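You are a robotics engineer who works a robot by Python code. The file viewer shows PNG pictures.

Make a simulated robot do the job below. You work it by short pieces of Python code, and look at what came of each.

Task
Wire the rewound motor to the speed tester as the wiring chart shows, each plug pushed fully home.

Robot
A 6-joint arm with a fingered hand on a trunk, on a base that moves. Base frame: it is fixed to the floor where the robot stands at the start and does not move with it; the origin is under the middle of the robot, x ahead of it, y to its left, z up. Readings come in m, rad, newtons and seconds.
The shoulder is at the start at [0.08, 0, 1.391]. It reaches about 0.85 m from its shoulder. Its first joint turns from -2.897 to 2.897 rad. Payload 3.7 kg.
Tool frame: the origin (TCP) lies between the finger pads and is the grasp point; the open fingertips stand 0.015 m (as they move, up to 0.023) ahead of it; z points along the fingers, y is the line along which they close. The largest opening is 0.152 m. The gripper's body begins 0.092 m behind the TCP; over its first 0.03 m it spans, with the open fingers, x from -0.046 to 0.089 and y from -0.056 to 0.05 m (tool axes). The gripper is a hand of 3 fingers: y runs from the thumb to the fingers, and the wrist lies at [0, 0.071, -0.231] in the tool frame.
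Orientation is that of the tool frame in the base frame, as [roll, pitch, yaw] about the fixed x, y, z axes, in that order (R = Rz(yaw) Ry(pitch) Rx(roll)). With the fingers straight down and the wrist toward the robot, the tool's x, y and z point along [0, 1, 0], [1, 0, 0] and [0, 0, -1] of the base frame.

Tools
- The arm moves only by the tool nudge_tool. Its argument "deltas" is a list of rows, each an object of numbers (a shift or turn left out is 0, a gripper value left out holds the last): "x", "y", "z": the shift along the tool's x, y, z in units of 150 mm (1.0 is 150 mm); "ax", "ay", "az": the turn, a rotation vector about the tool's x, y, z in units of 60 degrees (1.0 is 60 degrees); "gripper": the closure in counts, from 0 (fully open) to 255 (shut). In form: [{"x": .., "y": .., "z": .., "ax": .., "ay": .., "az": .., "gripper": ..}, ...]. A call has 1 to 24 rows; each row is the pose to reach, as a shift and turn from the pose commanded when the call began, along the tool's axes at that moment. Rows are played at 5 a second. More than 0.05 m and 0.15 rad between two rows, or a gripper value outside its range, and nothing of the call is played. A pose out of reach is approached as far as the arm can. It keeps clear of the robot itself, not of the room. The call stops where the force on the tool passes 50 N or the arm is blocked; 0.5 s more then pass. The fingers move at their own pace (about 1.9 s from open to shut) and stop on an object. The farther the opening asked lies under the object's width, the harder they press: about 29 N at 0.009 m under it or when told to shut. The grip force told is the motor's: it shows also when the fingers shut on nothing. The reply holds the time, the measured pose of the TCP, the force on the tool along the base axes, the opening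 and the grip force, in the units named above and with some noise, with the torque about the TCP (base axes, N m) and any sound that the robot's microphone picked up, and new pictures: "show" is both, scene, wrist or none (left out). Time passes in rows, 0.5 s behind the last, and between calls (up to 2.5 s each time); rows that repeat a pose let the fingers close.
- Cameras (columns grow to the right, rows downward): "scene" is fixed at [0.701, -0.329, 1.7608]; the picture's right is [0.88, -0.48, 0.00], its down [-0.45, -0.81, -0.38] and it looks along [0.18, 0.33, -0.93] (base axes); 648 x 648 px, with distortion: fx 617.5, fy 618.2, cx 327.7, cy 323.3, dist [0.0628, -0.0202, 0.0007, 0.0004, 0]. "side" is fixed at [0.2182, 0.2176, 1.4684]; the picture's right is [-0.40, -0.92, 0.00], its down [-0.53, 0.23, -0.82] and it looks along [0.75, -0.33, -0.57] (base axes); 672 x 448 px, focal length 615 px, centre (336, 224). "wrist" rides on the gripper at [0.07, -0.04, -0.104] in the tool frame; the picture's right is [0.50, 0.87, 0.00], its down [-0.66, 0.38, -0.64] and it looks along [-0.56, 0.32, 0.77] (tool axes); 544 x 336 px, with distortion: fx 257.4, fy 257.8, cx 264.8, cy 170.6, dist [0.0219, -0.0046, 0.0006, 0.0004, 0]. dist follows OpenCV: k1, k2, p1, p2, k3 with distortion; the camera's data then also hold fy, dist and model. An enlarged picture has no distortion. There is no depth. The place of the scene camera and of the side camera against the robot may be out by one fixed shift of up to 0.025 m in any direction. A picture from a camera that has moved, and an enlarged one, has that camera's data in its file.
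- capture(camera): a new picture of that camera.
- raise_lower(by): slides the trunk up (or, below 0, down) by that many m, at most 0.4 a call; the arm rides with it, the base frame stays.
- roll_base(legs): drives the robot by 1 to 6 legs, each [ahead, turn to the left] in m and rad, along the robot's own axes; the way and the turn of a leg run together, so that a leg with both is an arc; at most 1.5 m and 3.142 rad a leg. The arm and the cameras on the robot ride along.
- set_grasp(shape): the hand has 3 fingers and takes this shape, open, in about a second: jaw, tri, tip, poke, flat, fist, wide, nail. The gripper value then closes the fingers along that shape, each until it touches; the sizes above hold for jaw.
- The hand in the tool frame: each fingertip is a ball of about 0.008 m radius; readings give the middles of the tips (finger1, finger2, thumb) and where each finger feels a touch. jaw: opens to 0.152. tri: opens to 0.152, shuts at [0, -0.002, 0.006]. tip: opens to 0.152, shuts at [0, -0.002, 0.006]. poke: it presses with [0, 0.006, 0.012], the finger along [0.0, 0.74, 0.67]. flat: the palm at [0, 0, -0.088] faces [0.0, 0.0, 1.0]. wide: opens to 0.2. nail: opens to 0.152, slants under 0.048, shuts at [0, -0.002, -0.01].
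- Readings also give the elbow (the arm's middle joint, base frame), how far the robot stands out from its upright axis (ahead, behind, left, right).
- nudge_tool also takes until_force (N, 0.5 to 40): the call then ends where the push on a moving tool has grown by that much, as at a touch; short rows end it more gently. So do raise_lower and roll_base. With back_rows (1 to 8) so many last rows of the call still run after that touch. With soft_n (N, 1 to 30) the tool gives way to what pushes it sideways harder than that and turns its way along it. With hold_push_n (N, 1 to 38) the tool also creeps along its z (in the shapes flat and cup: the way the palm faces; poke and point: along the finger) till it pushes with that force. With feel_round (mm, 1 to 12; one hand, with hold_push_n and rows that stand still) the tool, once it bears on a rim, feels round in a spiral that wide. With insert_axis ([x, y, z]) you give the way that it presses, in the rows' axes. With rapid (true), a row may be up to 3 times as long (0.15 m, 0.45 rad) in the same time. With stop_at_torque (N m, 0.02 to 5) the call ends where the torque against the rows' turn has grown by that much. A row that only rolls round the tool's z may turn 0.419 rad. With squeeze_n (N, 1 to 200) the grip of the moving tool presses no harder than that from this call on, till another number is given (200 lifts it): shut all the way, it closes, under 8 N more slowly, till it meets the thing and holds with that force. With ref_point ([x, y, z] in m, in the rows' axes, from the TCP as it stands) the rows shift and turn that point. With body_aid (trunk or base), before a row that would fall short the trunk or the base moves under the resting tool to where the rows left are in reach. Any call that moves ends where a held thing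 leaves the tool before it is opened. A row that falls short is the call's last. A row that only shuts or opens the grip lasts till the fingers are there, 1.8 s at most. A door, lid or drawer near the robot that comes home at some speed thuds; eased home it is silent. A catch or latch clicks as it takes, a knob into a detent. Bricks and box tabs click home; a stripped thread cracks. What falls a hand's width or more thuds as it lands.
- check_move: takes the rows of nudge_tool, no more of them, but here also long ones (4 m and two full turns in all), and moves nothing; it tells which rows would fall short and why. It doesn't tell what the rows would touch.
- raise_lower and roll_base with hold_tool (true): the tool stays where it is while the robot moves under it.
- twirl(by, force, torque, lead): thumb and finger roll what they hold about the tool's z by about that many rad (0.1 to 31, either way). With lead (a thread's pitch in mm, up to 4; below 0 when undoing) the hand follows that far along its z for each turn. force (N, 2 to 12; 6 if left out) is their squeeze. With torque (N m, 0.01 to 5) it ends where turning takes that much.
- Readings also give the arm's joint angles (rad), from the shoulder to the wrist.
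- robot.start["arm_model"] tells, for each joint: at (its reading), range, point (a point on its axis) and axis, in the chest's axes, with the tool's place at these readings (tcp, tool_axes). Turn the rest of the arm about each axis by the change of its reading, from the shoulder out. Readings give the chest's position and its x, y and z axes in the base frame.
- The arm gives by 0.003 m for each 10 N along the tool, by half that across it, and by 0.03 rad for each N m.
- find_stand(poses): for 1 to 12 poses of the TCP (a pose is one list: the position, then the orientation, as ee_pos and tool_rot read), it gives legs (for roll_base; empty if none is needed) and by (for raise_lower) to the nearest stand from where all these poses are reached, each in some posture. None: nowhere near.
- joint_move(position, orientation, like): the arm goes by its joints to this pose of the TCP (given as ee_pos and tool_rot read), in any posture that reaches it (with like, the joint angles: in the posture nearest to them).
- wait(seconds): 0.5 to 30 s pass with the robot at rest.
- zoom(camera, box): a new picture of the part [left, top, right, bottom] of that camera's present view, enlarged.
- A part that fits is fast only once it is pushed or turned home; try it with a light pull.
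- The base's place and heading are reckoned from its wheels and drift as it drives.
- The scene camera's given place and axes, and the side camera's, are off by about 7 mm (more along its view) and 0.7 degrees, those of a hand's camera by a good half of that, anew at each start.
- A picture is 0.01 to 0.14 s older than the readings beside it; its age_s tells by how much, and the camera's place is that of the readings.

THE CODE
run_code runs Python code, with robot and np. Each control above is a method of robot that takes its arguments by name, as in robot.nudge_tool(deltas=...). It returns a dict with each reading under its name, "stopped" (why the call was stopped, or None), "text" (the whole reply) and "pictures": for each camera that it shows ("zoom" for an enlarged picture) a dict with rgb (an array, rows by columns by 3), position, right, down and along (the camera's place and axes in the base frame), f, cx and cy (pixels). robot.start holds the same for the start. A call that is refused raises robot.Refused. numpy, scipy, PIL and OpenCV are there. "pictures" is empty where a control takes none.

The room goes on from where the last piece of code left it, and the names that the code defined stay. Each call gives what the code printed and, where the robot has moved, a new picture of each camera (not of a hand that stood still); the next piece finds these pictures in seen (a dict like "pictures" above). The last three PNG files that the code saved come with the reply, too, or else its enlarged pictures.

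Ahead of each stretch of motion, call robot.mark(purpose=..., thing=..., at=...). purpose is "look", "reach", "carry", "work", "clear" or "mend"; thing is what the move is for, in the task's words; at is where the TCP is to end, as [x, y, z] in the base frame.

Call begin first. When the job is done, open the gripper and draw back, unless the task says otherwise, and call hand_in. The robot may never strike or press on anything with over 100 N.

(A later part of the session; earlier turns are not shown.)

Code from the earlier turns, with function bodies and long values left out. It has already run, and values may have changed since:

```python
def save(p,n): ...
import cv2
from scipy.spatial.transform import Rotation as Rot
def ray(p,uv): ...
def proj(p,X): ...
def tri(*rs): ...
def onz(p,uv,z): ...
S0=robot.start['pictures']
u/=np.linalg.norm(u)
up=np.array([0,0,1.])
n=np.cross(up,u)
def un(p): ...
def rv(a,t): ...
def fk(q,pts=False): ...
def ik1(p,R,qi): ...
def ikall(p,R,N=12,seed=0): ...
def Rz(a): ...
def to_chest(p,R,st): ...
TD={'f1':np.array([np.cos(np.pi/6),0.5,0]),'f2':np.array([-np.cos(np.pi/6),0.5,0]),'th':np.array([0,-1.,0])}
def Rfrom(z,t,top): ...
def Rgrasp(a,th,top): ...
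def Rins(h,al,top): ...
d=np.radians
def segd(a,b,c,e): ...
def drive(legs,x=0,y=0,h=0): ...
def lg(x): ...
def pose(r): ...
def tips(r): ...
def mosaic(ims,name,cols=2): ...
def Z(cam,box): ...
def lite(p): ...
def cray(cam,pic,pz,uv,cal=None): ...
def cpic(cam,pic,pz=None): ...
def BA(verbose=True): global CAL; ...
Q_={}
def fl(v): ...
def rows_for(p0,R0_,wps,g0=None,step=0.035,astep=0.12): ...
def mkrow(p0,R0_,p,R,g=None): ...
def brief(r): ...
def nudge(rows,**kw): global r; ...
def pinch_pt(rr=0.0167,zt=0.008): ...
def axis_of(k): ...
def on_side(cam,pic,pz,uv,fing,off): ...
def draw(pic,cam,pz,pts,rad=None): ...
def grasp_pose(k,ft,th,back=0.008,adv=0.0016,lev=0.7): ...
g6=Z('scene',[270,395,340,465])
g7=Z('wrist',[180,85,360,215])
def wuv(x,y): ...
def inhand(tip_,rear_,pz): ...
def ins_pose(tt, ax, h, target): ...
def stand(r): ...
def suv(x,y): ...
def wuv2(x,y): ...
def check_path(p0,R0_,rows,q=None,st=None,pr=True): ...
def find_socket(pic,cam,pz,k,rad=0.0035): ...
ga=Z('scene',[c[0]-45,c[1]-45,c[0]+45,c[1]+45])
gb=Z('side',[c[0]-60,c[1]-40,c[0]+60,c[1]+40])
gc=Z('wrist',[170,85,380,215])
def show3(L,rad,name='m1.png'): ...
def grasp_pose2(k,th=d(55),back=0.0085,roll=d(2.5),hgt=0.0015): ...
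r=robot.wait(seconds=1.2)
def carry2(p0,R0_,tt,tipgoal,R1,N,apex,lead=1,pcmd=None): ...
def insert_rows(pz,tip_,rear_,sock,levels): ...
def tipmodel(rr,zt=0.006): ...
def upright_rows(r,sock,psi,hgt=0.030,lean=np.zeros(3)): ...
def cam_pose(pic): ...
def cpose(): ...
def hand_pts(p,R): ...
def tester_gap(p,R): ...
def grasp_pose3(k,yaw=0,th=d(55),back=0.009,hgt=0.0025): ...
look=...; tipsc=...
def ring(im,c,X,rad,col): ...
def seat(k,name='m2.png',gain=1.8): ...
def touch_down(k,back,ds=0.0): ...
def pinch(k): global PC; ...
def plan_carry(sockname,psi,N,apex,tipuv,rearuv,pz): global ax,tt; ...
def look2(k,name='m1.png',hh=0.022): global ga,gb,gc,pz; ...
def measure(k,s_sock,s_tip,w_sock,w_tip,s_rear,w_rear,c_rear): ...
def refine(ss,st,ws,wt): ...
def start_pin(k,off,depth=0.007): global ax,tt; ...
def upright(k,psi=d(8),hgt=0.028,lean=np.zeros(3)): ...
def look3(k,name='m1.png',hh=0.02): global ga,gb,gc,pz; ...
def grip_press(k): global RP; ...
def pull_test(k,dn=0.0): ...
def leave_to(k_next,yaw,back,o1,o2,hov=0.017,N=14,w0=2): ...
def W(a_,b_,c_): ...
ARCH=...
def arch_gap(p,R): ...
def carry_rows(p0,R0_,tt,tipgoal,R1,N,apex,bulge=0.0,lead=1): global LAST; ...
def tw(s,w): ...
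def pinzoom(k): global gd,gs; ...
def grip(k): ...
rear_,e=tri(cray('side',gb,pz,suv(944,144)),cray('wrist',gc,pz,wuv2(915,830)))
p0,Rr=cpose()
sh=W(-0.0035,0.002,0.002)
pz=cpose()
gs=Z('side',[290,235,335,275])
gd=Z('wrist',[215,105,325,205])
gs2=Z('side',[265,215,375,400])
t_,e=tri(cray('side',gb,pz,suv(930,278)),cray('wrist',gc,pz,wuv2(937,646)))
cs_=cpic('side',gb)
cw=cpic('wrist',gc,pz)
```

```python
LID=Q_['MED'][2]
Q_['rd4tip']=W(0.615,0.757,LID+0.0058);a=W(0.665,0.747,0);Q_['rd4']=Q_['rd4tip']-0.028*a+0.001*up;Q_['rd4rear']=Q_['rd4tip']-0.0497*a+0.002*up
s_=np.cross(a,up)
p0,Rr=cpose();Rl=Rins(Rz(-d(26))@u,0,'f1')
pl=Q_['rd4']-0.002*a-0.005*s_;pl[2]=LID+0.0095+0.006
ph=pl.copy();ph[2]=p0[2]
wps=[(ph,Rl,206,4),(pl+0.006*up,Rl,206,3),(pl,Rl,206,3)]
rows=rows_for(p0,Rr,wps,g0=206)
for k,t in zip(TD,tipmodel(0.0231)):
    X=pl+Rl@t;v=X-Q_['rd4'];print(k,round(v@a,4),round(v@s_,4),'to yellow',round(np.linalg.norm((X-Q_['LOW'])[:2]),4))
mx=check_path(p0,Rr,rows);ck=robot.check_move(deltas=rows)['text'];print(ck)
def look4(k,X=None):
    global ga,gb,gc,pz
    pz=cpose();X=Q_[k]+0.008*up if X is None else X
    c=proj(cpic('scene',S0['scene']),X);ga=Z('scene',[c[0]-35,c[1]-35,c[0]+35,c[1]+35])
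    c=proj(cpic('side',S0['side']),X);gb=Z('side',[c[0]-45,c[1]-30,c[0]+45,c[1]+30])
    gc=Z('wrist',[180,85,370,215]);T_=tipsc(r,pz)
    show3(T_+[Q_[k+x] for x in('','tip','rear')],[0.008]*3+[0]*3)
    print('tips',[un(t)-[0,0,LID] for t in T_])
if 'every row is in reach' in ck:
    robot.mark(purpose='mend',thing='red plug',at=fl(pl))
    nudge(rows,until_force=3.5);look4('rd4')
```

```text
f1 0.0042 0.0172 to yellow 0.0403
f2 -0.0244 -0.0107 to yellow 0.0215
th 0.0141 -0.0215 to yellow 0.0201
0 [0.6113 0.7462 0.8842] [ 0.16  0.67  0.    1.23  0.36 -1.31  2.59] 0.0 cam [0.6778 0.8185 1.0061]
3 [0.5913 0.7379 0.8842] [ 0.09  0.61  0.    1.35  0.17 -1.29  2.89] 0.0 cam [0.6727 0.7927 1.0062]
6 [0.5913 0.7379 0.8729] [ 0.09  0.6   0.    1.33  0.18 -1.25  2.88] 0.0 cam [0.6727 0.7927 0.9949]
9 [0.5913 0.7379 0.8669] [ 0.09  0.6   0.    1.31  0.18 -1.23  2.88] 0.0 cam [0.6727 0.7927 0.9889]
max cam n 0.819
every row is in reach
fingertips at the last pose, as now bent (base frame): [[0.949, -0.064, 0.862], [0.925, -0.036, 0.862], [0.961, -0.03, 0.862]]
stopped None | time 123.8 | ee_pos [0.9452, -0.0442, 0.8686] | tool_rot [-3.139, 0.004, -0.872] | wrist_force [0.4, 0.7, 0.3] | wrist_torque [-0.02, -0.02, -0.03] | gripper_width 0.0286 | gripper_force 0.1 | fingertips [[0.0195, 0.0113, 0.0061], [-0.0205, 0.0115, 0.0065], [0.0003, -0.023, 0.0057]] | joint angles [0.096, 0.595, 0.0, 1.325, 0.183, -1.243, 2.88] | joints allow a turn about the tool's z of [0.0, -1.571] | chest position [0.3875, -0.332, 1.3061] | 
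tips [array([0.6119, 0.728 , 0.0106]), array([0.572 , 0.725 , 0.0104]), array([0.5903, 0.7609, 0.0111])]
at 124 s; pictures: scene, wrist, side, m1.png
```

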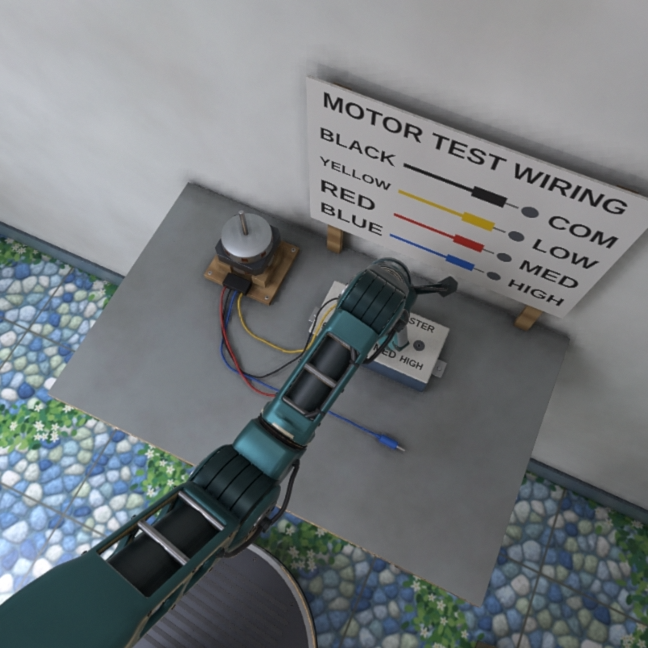

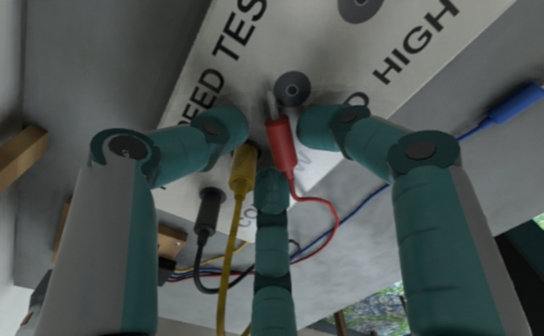

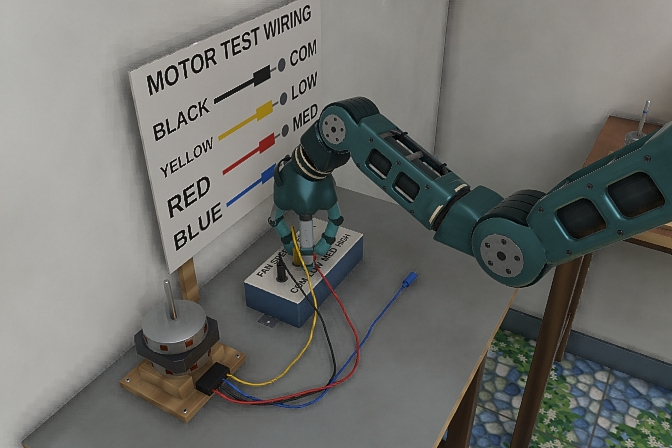

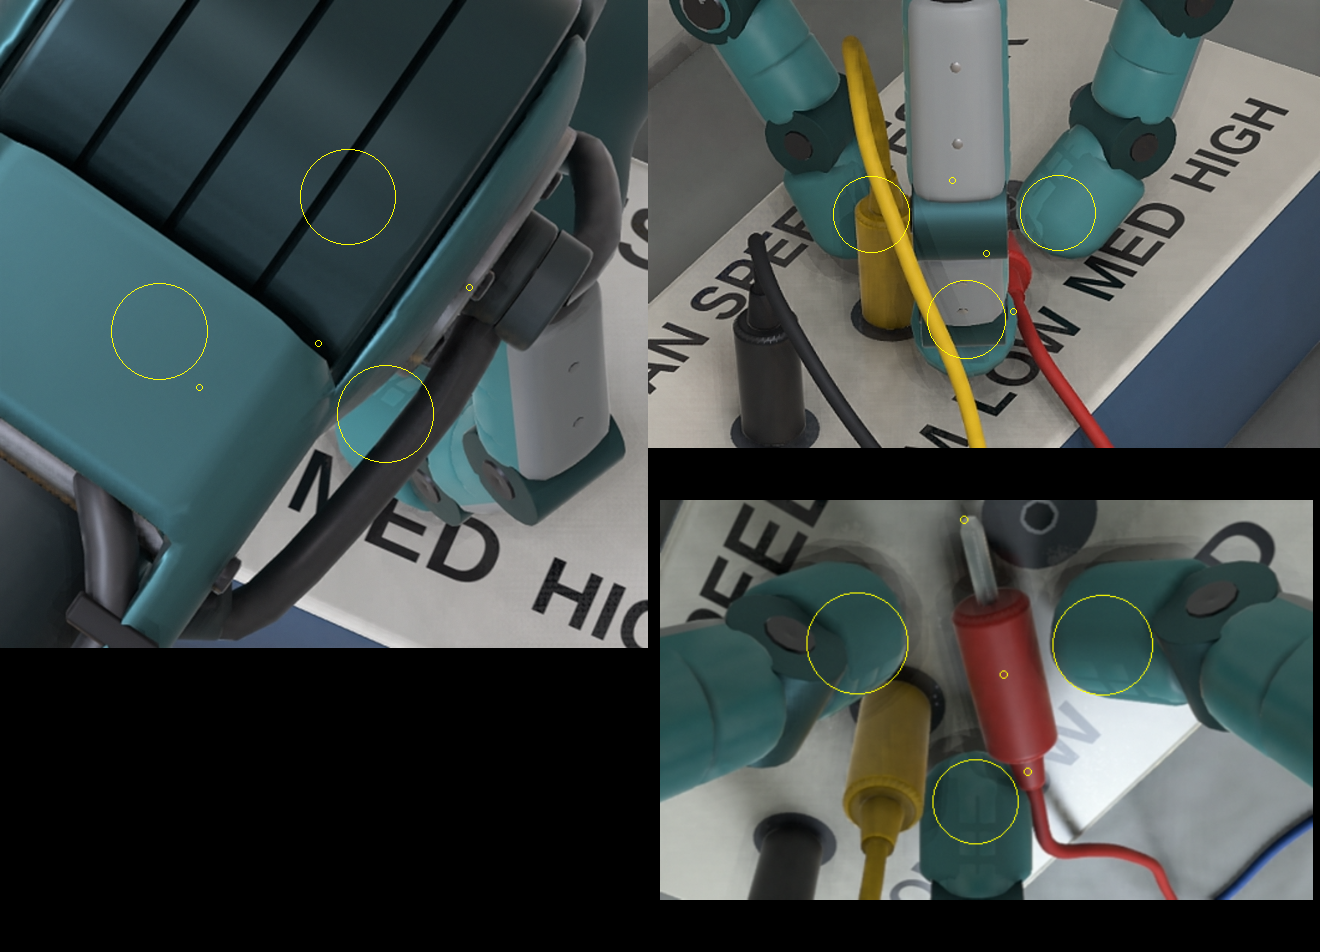

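```python
p0,Rr=cpose()
rows=[mkrow(p0,Rr,p0+ds*s_+da*a-dz*up,Rr,g) for ds,da,dz,g in [(0.004,0.001,0.0005,206),(0.008,0.002,0.001,214),(0.011,0.003,0.0012,222),(0.013,0.004,0.0015,230),(0.014,0.005,0.0015,238),(0.014,0.005,0.0015,238)]]
nudge(rows,squeeze_n=6);look4('rd4')
```

```text
stopped None | time 125.4 | ee_pos [0.9477, -0.0579, 0.8668] | tool_rot [-3.139, 0.004, -0.872] | wrist_force [0.2, 1.5, 0.6] | wrist_torque [0.01, -0.01, -0.01] | gripper_width 0.0212 | gripper_force 6.2 | fingertips [[0.0139, 0.0077, 0.0055], [-0.0117, 0.0072, 0.0049], [0.0001, -0.0156, 0.0035]] | touch [[0.0087, 0.0048, 0.0067], [-0.0056, 0.0062, 0.0075], [0.005, -0.0119, 0.0071]] | joint angles [0.126, 0.585, 0.0, 1.339, 0.202, -1.25, 2.85] | joints allow a turn about the tool's z of [0.0, -1.571] | chest position [0.3872, -0.332, 1.3061] | 
tips [array([0.6198, 0.7248, 0.0092]), array([0.5943, 0.7235, 0.01  ]), array([0.6044, 0.7471, 0.0114])]
at 125 s; pictures: scene, wrist, side, m1.png
```

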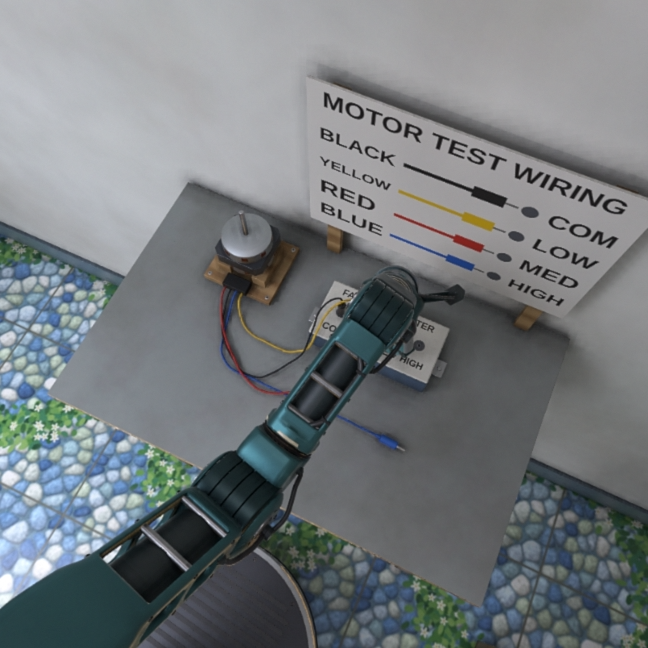

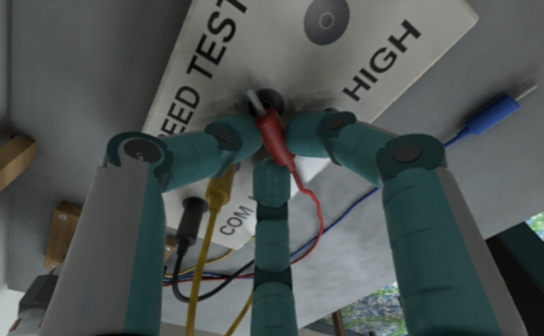

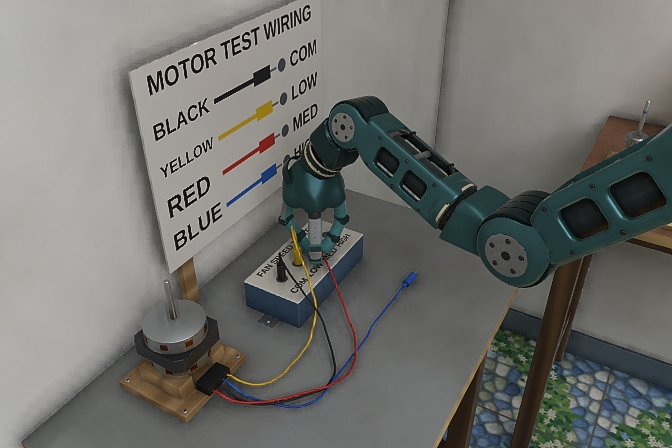

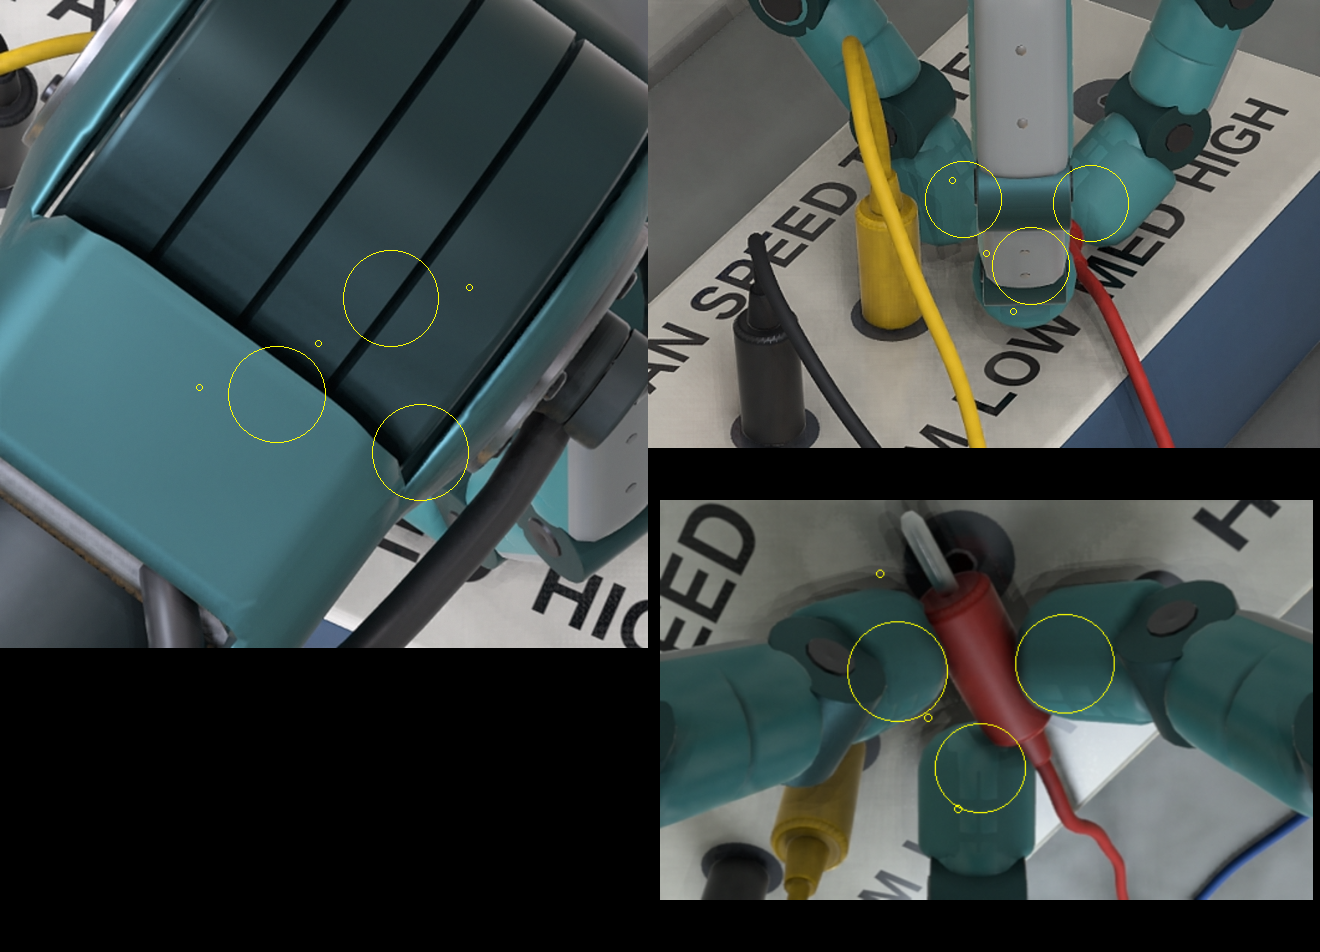

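```python
p0,Rr=cpose()
R1=Rz(-d(6))@Rr;p1=p0+W(0.05,0.008,0)
rows=rows_for(p0,Rr,[(p0+W(0.004,0.001,0.001),Rr,None,1),(p1+W(-0.004,0,0.001),R1,None,4),(p1,R1,None,1)])
rows+=[mkrow(p0,Rr,p1,R1,g) for g in(224,212)]
mx=check_path(p0,Rr,rows);ck=robot.check_move(deltas=rows)['text'];print(ck)
if 'every row is in reach' in ck:
    robot.mark(purpose='mend',thing='red plug',at=fl(p1))
    nudge(rows);look4('rd4',X=p1)
```

```text
0 [0.6094 0.7325 0.8673] [ 0.14  0.59  0.    1.32  0.21 -1.24  2.84] 0.0 cam [0.6914 0.7868 0.9891]
3 [0.6409 0.7377 0.8673] [ 0.19  0.63  0.    1.25  0.19 -1.21  2.86] 0.0 cam [0.7269 0.7855 0.9891]
6 [0.6554 0.7395 0.8663] [ 0.21  0.65  0.    1.22  0.19 -1.19  2.86] 0.0 cam [0.7427 0.7849 0.9881]
7 [0.6554 0.7395 0.8663] [ 0.21  0.65  0.    1.22  0.19 -1.19  2.86] 0.0 cam [0.7427 0.7849 0.9881]
max cam n 0.787
every row is in reach
fingertips at the last pose, as now bent (base frame): [[0.985, -0.11, 0.862], [0.972, -0.088, 0.862], [0.997, -0.085, 0.863]]
stopped None | time 127.5 | ee_pos [0.9836, -0.0948, 0.8666] | tool_rot [-3.14, 0.007, -0.974] | wrist_force [-0.2, -0.8, 0.3] | mean force [-0.44, 0.24, 0.31] | wrist_torque [0.02, 0.0, -0.01] | gripper_width 0.0251 | gripper_force 0.0 | fingertips [[0.0156, 0.0089, 0.0057], [-0.014, 0.0072, 0.0055], [-0.0004, -0.0171, 0.0037]] | joint angles [0.208, 0.649, 0.0, 1.216, 0.192, -1.194, 2.864] | joints allow a turn about the tool's z of [0.0, -1.222] | chest position [0.3873, -0.3321, 1.3061] | 
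tips [array([0.6706, 0.7298, 0.0085]), array([0.6411, 0.7326, 0.0089]), array([0.6556, 0.7564, 0.0106])]
at 128 s; pictures: scene, wrist, side, m1.png
```

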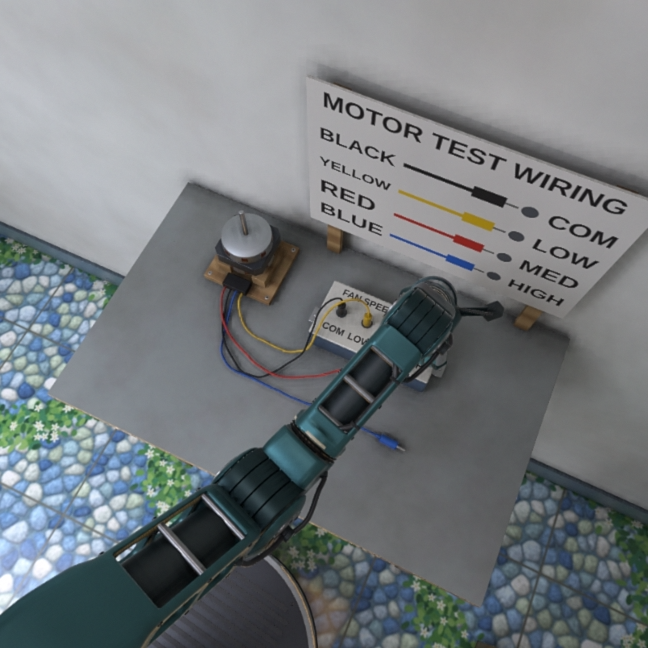

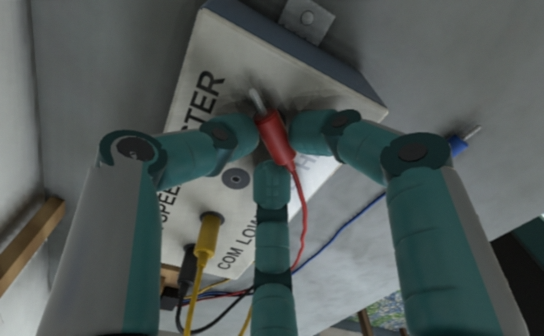

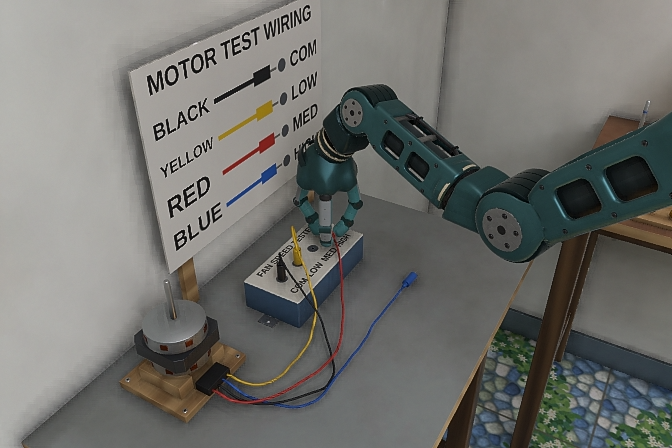

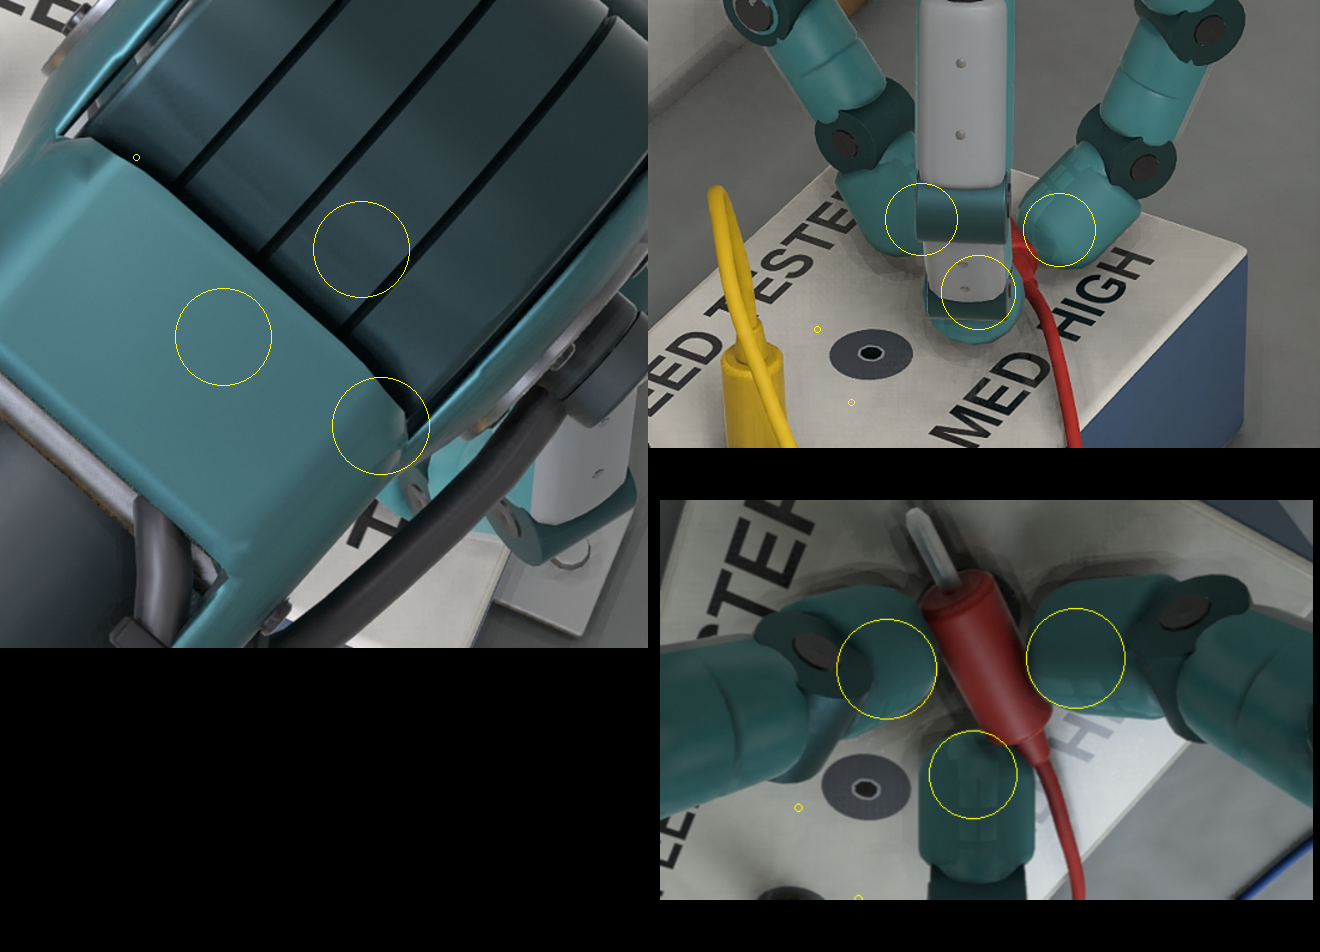

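```python
cw=cpic('wrist',gc,pz)
t_=onz(cw,wuv2(914,510),LID+0.0062);r_=onz(cw,wuv2(1038,757),LID+0.0075);print(un(t_),un(r_),np.linalg.norm(t_-r_))
Q_['rd5tip']=t_;Q_['rd5rear']=r_;Q_['rd5']=t_+(r_-t_)*0.028/0.0497;Q_['rd5'][2]=LID+0.0065
a=axis_of('rd5');print(un(a),np.degrees(np.arctan2(a@n,a@u)))
p0,Rr=pz
pg,Rg,a=grasp_pose3('rd5',0,back=0.006);pe=pg+0.017*up
rvv=Rot.from_matrix(Rr.T@Rg).as_rotvec();N=14
path=[(p0+0.002*up,Rr,208),(p0+0.011*up,Rr,208)];b0=p0+0.011*up;b1=b0+0.025*up;b2=pe+0.02*up;b3=pe
for i in range(1,N+1):
    s=i/N;X=(1-s)**3*b0+3*s*(1-s)**2*b1+3*s*s*(1-s)*b2+s**3*b3
    path.append((X,Rr@Rot.from_rotvec(rvv*s).as_matrix(),208 if i<2 else 220))
rows=[mkrow(p0,Rr,p,R,g) for p,R,g in path]
ARCH+=[W(0.576,0.746,z) for z in(0.86,0.875,0.89,0.91)]
ag=[round(float(arch_gap(p,R)),3) for p,R,g in path];tg=[round(float(tester_gap(p,R)),3) for p,R,g in path];print(ag,tg,np.linalg.norm(rvv)/N)
mx=check_path(p0,Rr,rows);ck=robot.check_move(deltas=rows)['text'];print(ck)
if 'every row is in reach' in ck and mx<0.838 and min(ag)>0.008:
    robot.mark(purpose='reach',thing='red plug',at=fl(pg))
    nudge(rows);look('rd5')
```

```text
[0.6797 0.7635 0.8576] [0.6493 0.7237 0.8589] 0.05014030788791592
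[0.607  0.7947 0.    ] 52.62921835663268
[0.032, 0.033, 0.037, 0.041, 0.046, 0.05, 0.047, 0.04, 0.033, 0.025, 0.017, 0.01, 0.005, 0.005, 0.01, 0.014] [-0.0, 0.009, 0.013, 0.016, 0.019, 0.021, 0.023, 0.024, 0.025, 0.025, 0.025, 0.024, 0.023, 0.021, 0.018, 0.015] 0.12255358679026625
0 [0.6554 0.7393 0.8677] [ 0.21  0.65  0.    1.22  0.19 -1.19  2.86] 0.0 cam [0.7429 0.7851 0.9891]
3 [0.6556 0.7391 0.8863] [ 0.18  0.62  0.    1.34  0.19 -1.25  2.66] 0.0 cam [0.7142 0.7957 1.02  ]
6 [0.6565 0.7385 0.8961] [ 0.14  0.54  0.    1.47  0.2  -1.28  2.33] 0.0 cam [0.6667 0.7994 1.04  ]
9 [0.6578 0.7377 0.9001] [ 0.12  0.45  0.    1.58  0.24 -1.28  1.97] 0.0 cam [0.6194 0.7885 1.0431]
12 [0.6589 0.737  0.8977] [ 0.13  0.36  0.    1.65  0.3  -1.27  1.58] 0.0 cam [0.5782 0.7646 1.029 ]
15 [0.6594 0.7367 0.8884] [ 0.17  0.27  0.    1.67  0.38 -1.24  1.14] 0.0 cam [0.5483 0.7312 0.9986]
max cam n 0.8
every row is in reach
fingertips at the last pose, as now bent (base frame): [[0.999, -0.099, 0.902], [0.984, -0.112, 0.88], [0.983, -0.083, 0.88]]
at 128 s; pictures: scene, wrist, side
```

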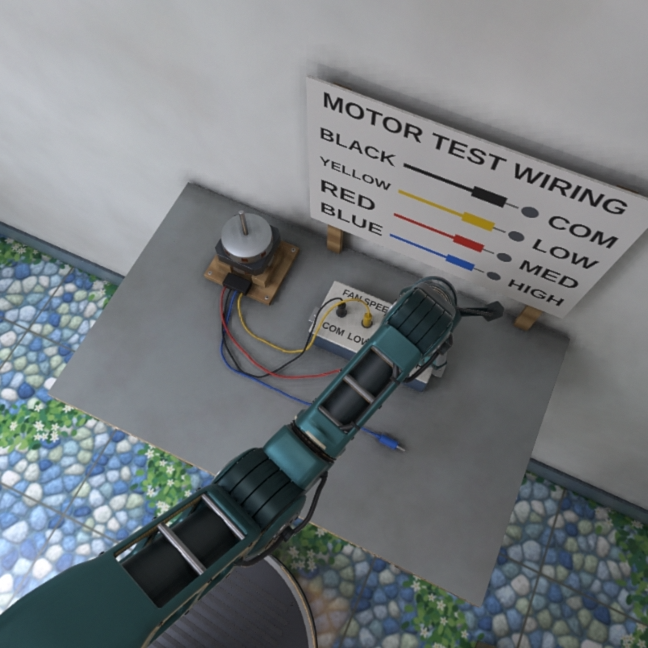

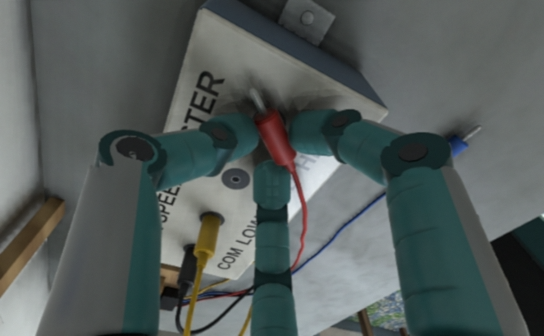

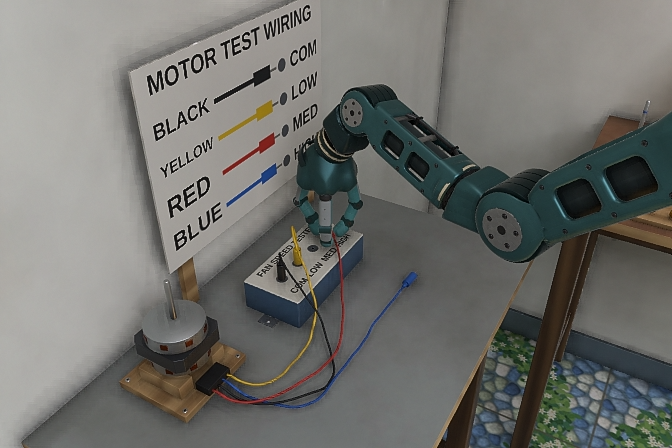

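```python
robot.mark(purpose='reach',thing='red plug',at=fl(pg))
nudge(rows);look('rd5')
```

```text
stopped None | time 131.4 | ee_pos [0.9847, -0.0989, 0.8898] | tool_rot [2.514, -0.789, 0.775] | wrist_force [0.1, -1.0, 0.3] | wrist_torque [0.0, 0.0, -0.05] | gripper_width 0.0216 | gripper_force 0.0 | fingertips [[0.0158, 0.0093, 0.0061], [-0.0153, 0.009, 0.0061], [0.0009, -0.0178, 0.0057]] | joint angles [0.168, 0.274, 0.0, 1.679, 0.375, -1.251, 1.145] | joints allow a turn about the tool's z of [1.222, -4.538] | chest position [0.3872, -0.3323, 1.3062] | 
tip 0.0113 0.0001 0.0441
tip -0.0042 0.0155 0.0219
tip -0.0042 -0.0158 0.0225
at 131 s; pictures: scene, wrist, side, m1.png
```

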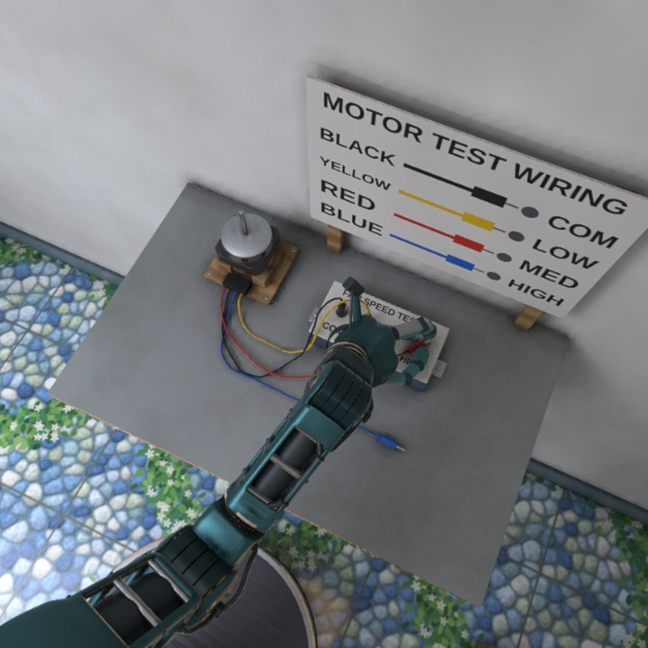

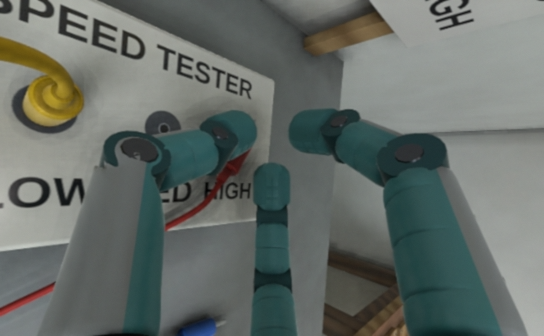

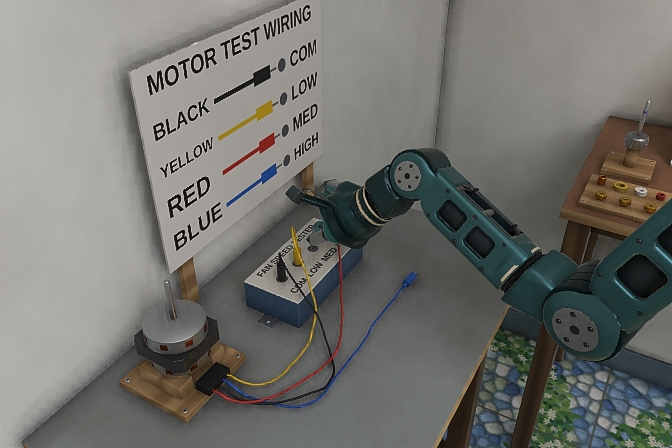

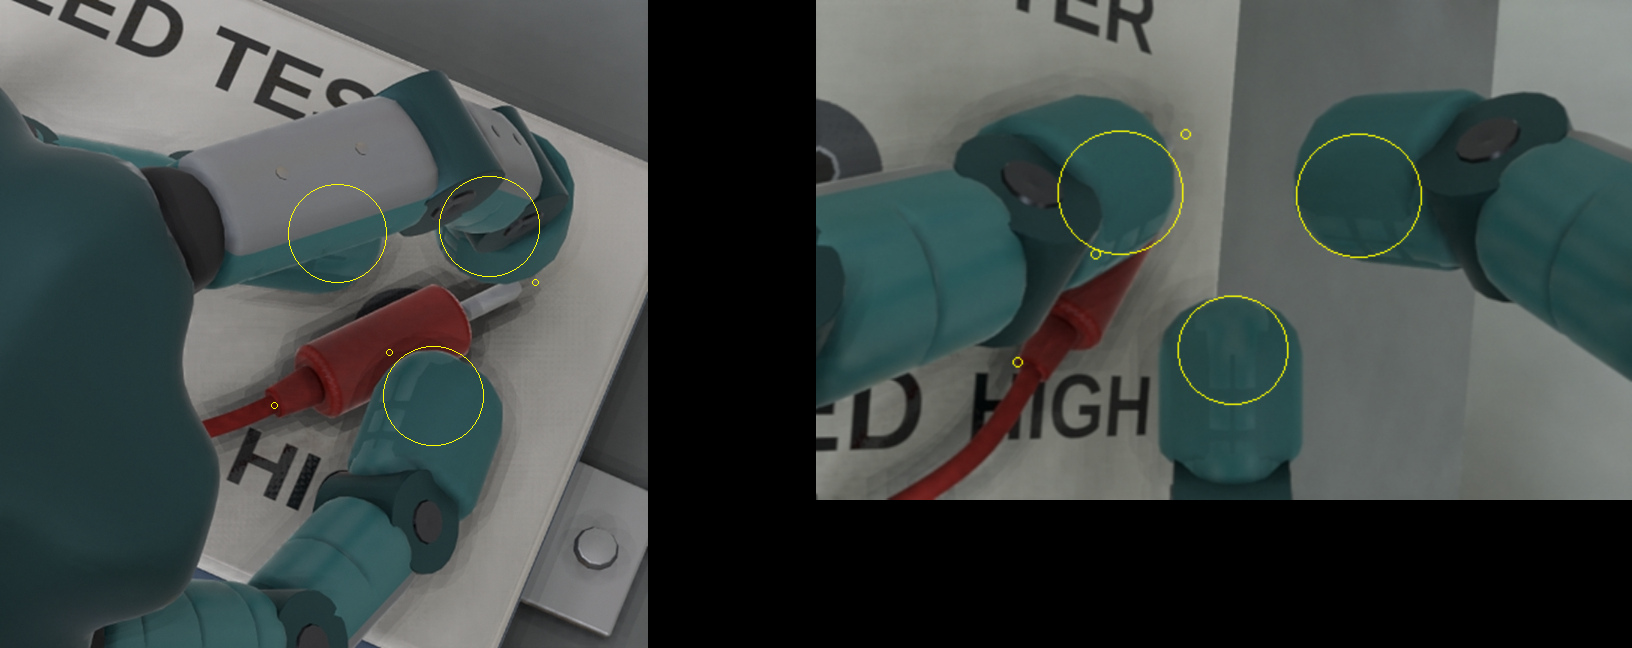

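```python
r_,e=tri(cray('scene',g6,pz,(273,404)),cray('wrist',g7,pz,wuv(1029,368)));print(un(r_)-[0,0,LID],e)
cs_=cpic('scene',g6)
best=None
for zt in np.arange(0.002,0.008,0.0005):
    t_=onz(cs_,(521,289),LID+zt);print(round(zt,4),un(t_),round(np.linalg.norm(t_-r_),4))
t_=onz(cs_,(521,289),LID+0.005)
Q_['rd5tip']=t_;Q_['rd5rear']=r_;Q_['rd5']=t_+(r_-t_)*0.028/0.0497;Q_['rd5'][2]=LID+0.0065;print(un(axis_of('rd5')))
touch_down('rd5',0.0062,0.0)
```

```text
[0.6491 0.7229 0.0105] [np.float64(0.0002035915069059398), np.float64(0.0002035915069059519)]
0.002 [0.678  0.7631 0.8534] 0.0503
0.0025 [0.678  0.7629 0.8539] 0.05
0.003 [0.678  0.7627 0.8544] 0.0498
0.0035 [0.678  0.7625 0.8549] 0.0495
0.004 [0.678  0.7623 0.8554] 0.0493
0.0045 [0.678  0.7621 0.8559] 0.0491
0.005 [0.678  0.7619 0.8564] 0.0488
0.0055 [0.678  0.7616 0.8569] 0.0486
0.006 [0.678  0.7614 0.8574] 0.0484
0.0065 [0.678  0.7612 0.8579] 0.0482
0.007 [0.678  0.761  0.8584] 0.048
0.0075 [0.678  0.7608 0.8589] 0.0478
[0.5964 0.8027 0.    ]
stopped stopped in row 9: the force on the tool changed by as much as was asked; the commanded pose now lies on the row's line, as far along as the tool got | time 133.7 | ee_pos [0.9813, -0.0989, 0.8724] | tool_rot [2.512, -0.797, 0.777] | wrist_force [1.4, -1.1, 2.3] | wrist_torque [0.04, -0.03, -0.02] | gripper_width 0.0211 | gripper_force 0.0 | fingertips [[0.0158, 0.0093, 0.0061], [-0.0153, 0.009, 0.0061], [0.0009, -0.0178, 0.0057]] | touch [None, [-0.0239, 0.0082, 0.0114], [-0.006, -0.0185, 0.0151]] | joint angles [0.164, 0.251, 0.0, 1.635, 0.384, -1.182, 1.117] | joints allow a turn about the tool's z of [1.222, -4.538] | chest position [0.387, -0.3323, 1.3061] | stopped in row 9 the force on the tool changed by as much as was asked; the commanded pose now lies on the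 row's line, as far along as the tool got | 
tip 0.0097 -0.0002 0.0248
tip -0.0057 0.0149 0.0024
tip -0.0054 -0.0164 0.0032
touch -0.0058 0.0185 -0.007
touch -0.0012 -0.0135 -0.0074
at 134 s; pictures: scene, wrist, side, m1.png
```

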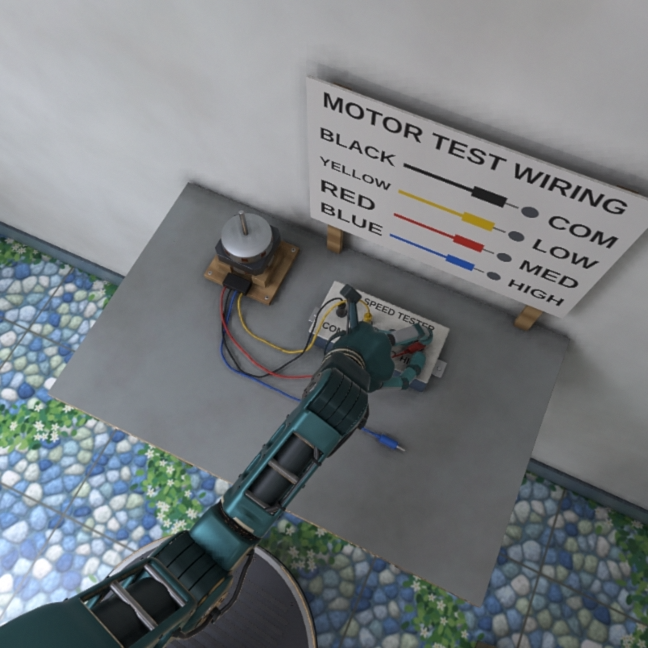

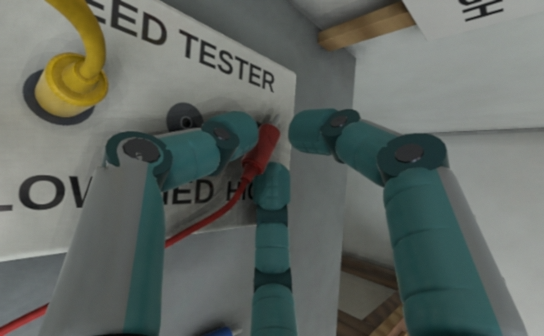

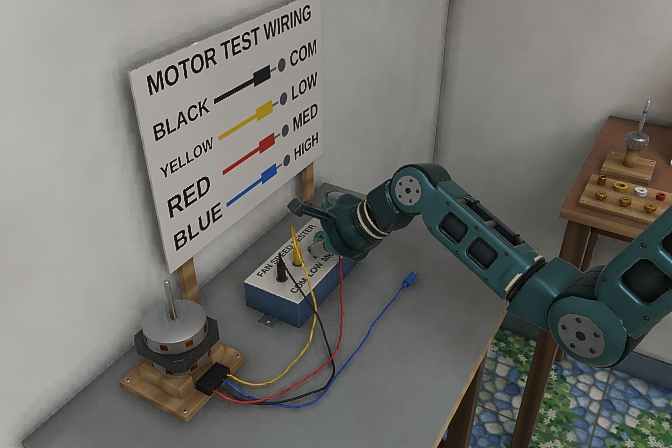

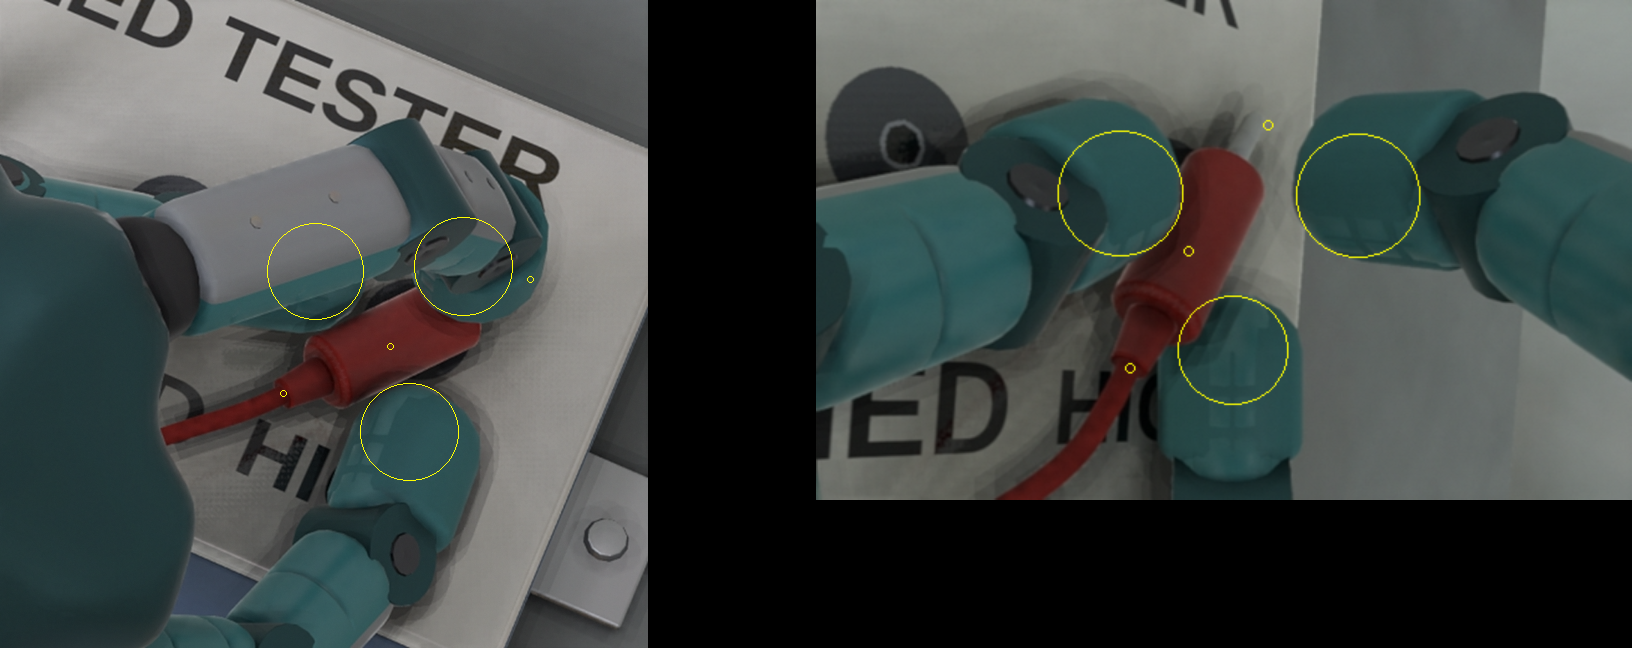

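```python
look('rd5')
print(r['text'])
```

```text
tip 0.0097 -0.0002 0.0248
tip -0.0057 0.0149 0.0024
tip -0.0054 -0.0164 0.0032
touch -0.0058 0.0185 -0.007
touch -0.0012 -0.0135 -0.0074
time: 133.7
ee_pos: [0.9813, -0.0989, 0.8724]
tool_rot: [2.512, -0.797, 0.777]
wrist_force: [1.4, -1.1, 2.3]
wrist_torque: [0.04, -0.03, -0.02]
gripper_width: 0.0211
gripper_force: 0.0
shape: jaw
fingertips: [[0.0158, 0.0093, 0.0061], [-0.0153, 0.009, 0.0061], [0.0009, -0.0178, 0.0057]]
touch: [-, [-0.0239, 0.0082, 0.0114], [-0.006, -0.0185, 0.0151]]
joint angles: [0.164, 0.251, 0.0, 1.635, 0.384, -1.182, 1.117]
elbow: [0.568, -0.2526, 0.982]
joints allow a turn about the tool's z of: [1.222, -4.538]
trunk travel left (down, up): [-0.666, 0.174]
robot x, y, heading: [0.3899, -0.3337, 0.531]
stands out: [0.657, 0.268, 0.304, 0.304]
chest position: [0.387, -0.3323, 1.3061]
chest axes: [[0.8622, 0.5065, 0.0004], [-0.5065, 0.8622, 0.0], [-0.0004, -0.0002, 1.0]]
stopped in row 9: the force on the tool changed by as much as was asked; the commanded pose now lies on the row's line, as far along as the tool got
at 134 s; pictures: m1.png
```

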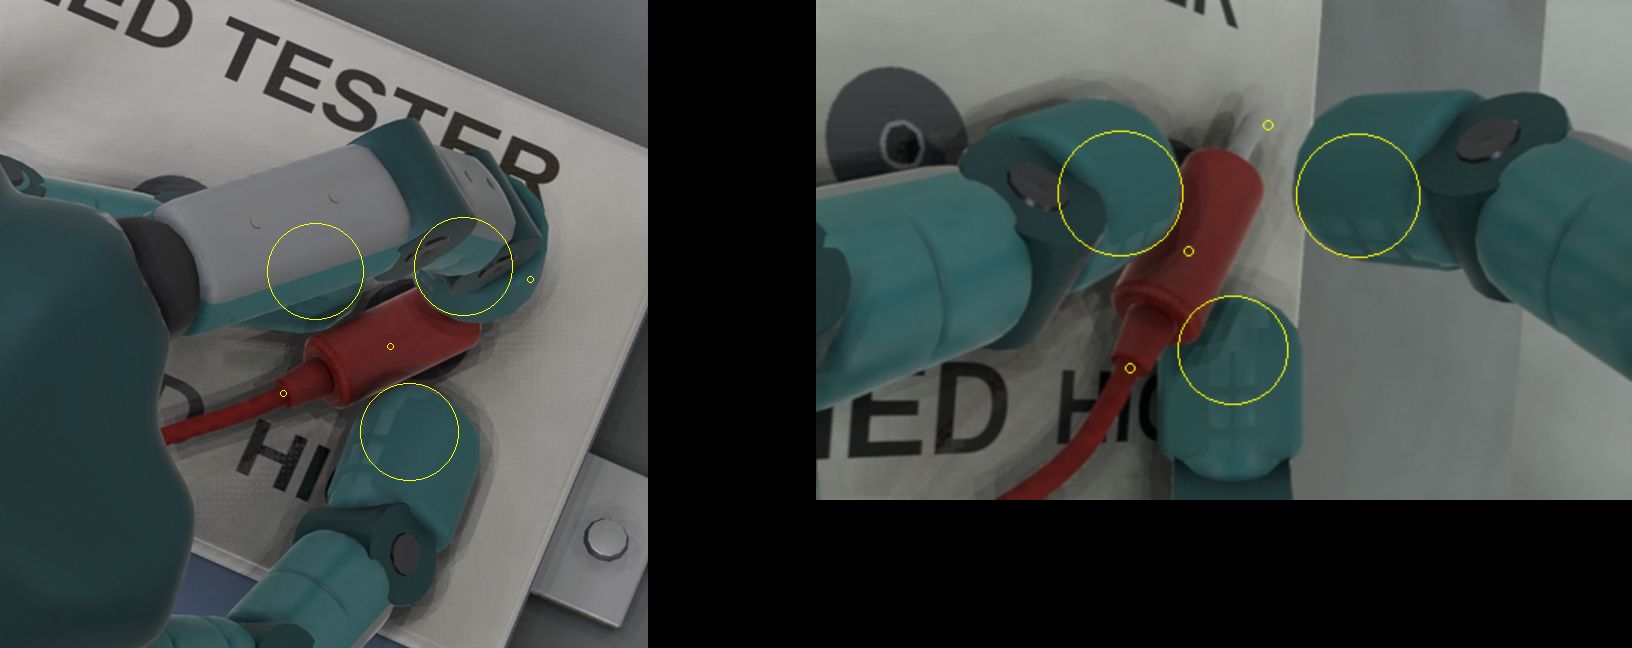

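```python
robot.mark(purpose='mend',thing='red plug',at=fl(pz[0]))
pinch('rd5')
```

```text
stopped None | time 135.0 | ee_pos [0.9817, -0.0979, 0.8684] | tool_rot [2.516, -0.796, 0.775] | wrist_force [-0.4, 1.1, 4.7] | wrist_torque [0.05, -0.03, 0.02] | gripper_width 0.017 | gripper_force 8.5 | fingertips [[0.0049, 0.0028, 0.0008], [-0.0114, 0.0074, 0.0033], [0.0004, -0.0127, 0.0045]] | touch [[-0.001, 0.0, 0.0038], [-0.0099, 0.0016, 0.0053], [-0.0051, -0.0095, 0.0082]] | joint angles [0.164, 0.251, 0.0, 1.627, 0.387, -1.175, 1.114] | joints allow a turn about the tool's z of [1.222, -4.712] | chest position [0.3881, -0.3332, 1.3056] | 
tip -0.0032 0.0002 0.0151
tip -0.0079 0.0123 0.0039
tip -0.0066 -0.011 0.0034
touch -0.0044 0.0007 0.008
touch -0.0071 0.0065 0.0015
touch -0.0054 -0.0055 -0.0013
at 135 s; pictures: scene, wrist, side, m1.png
```

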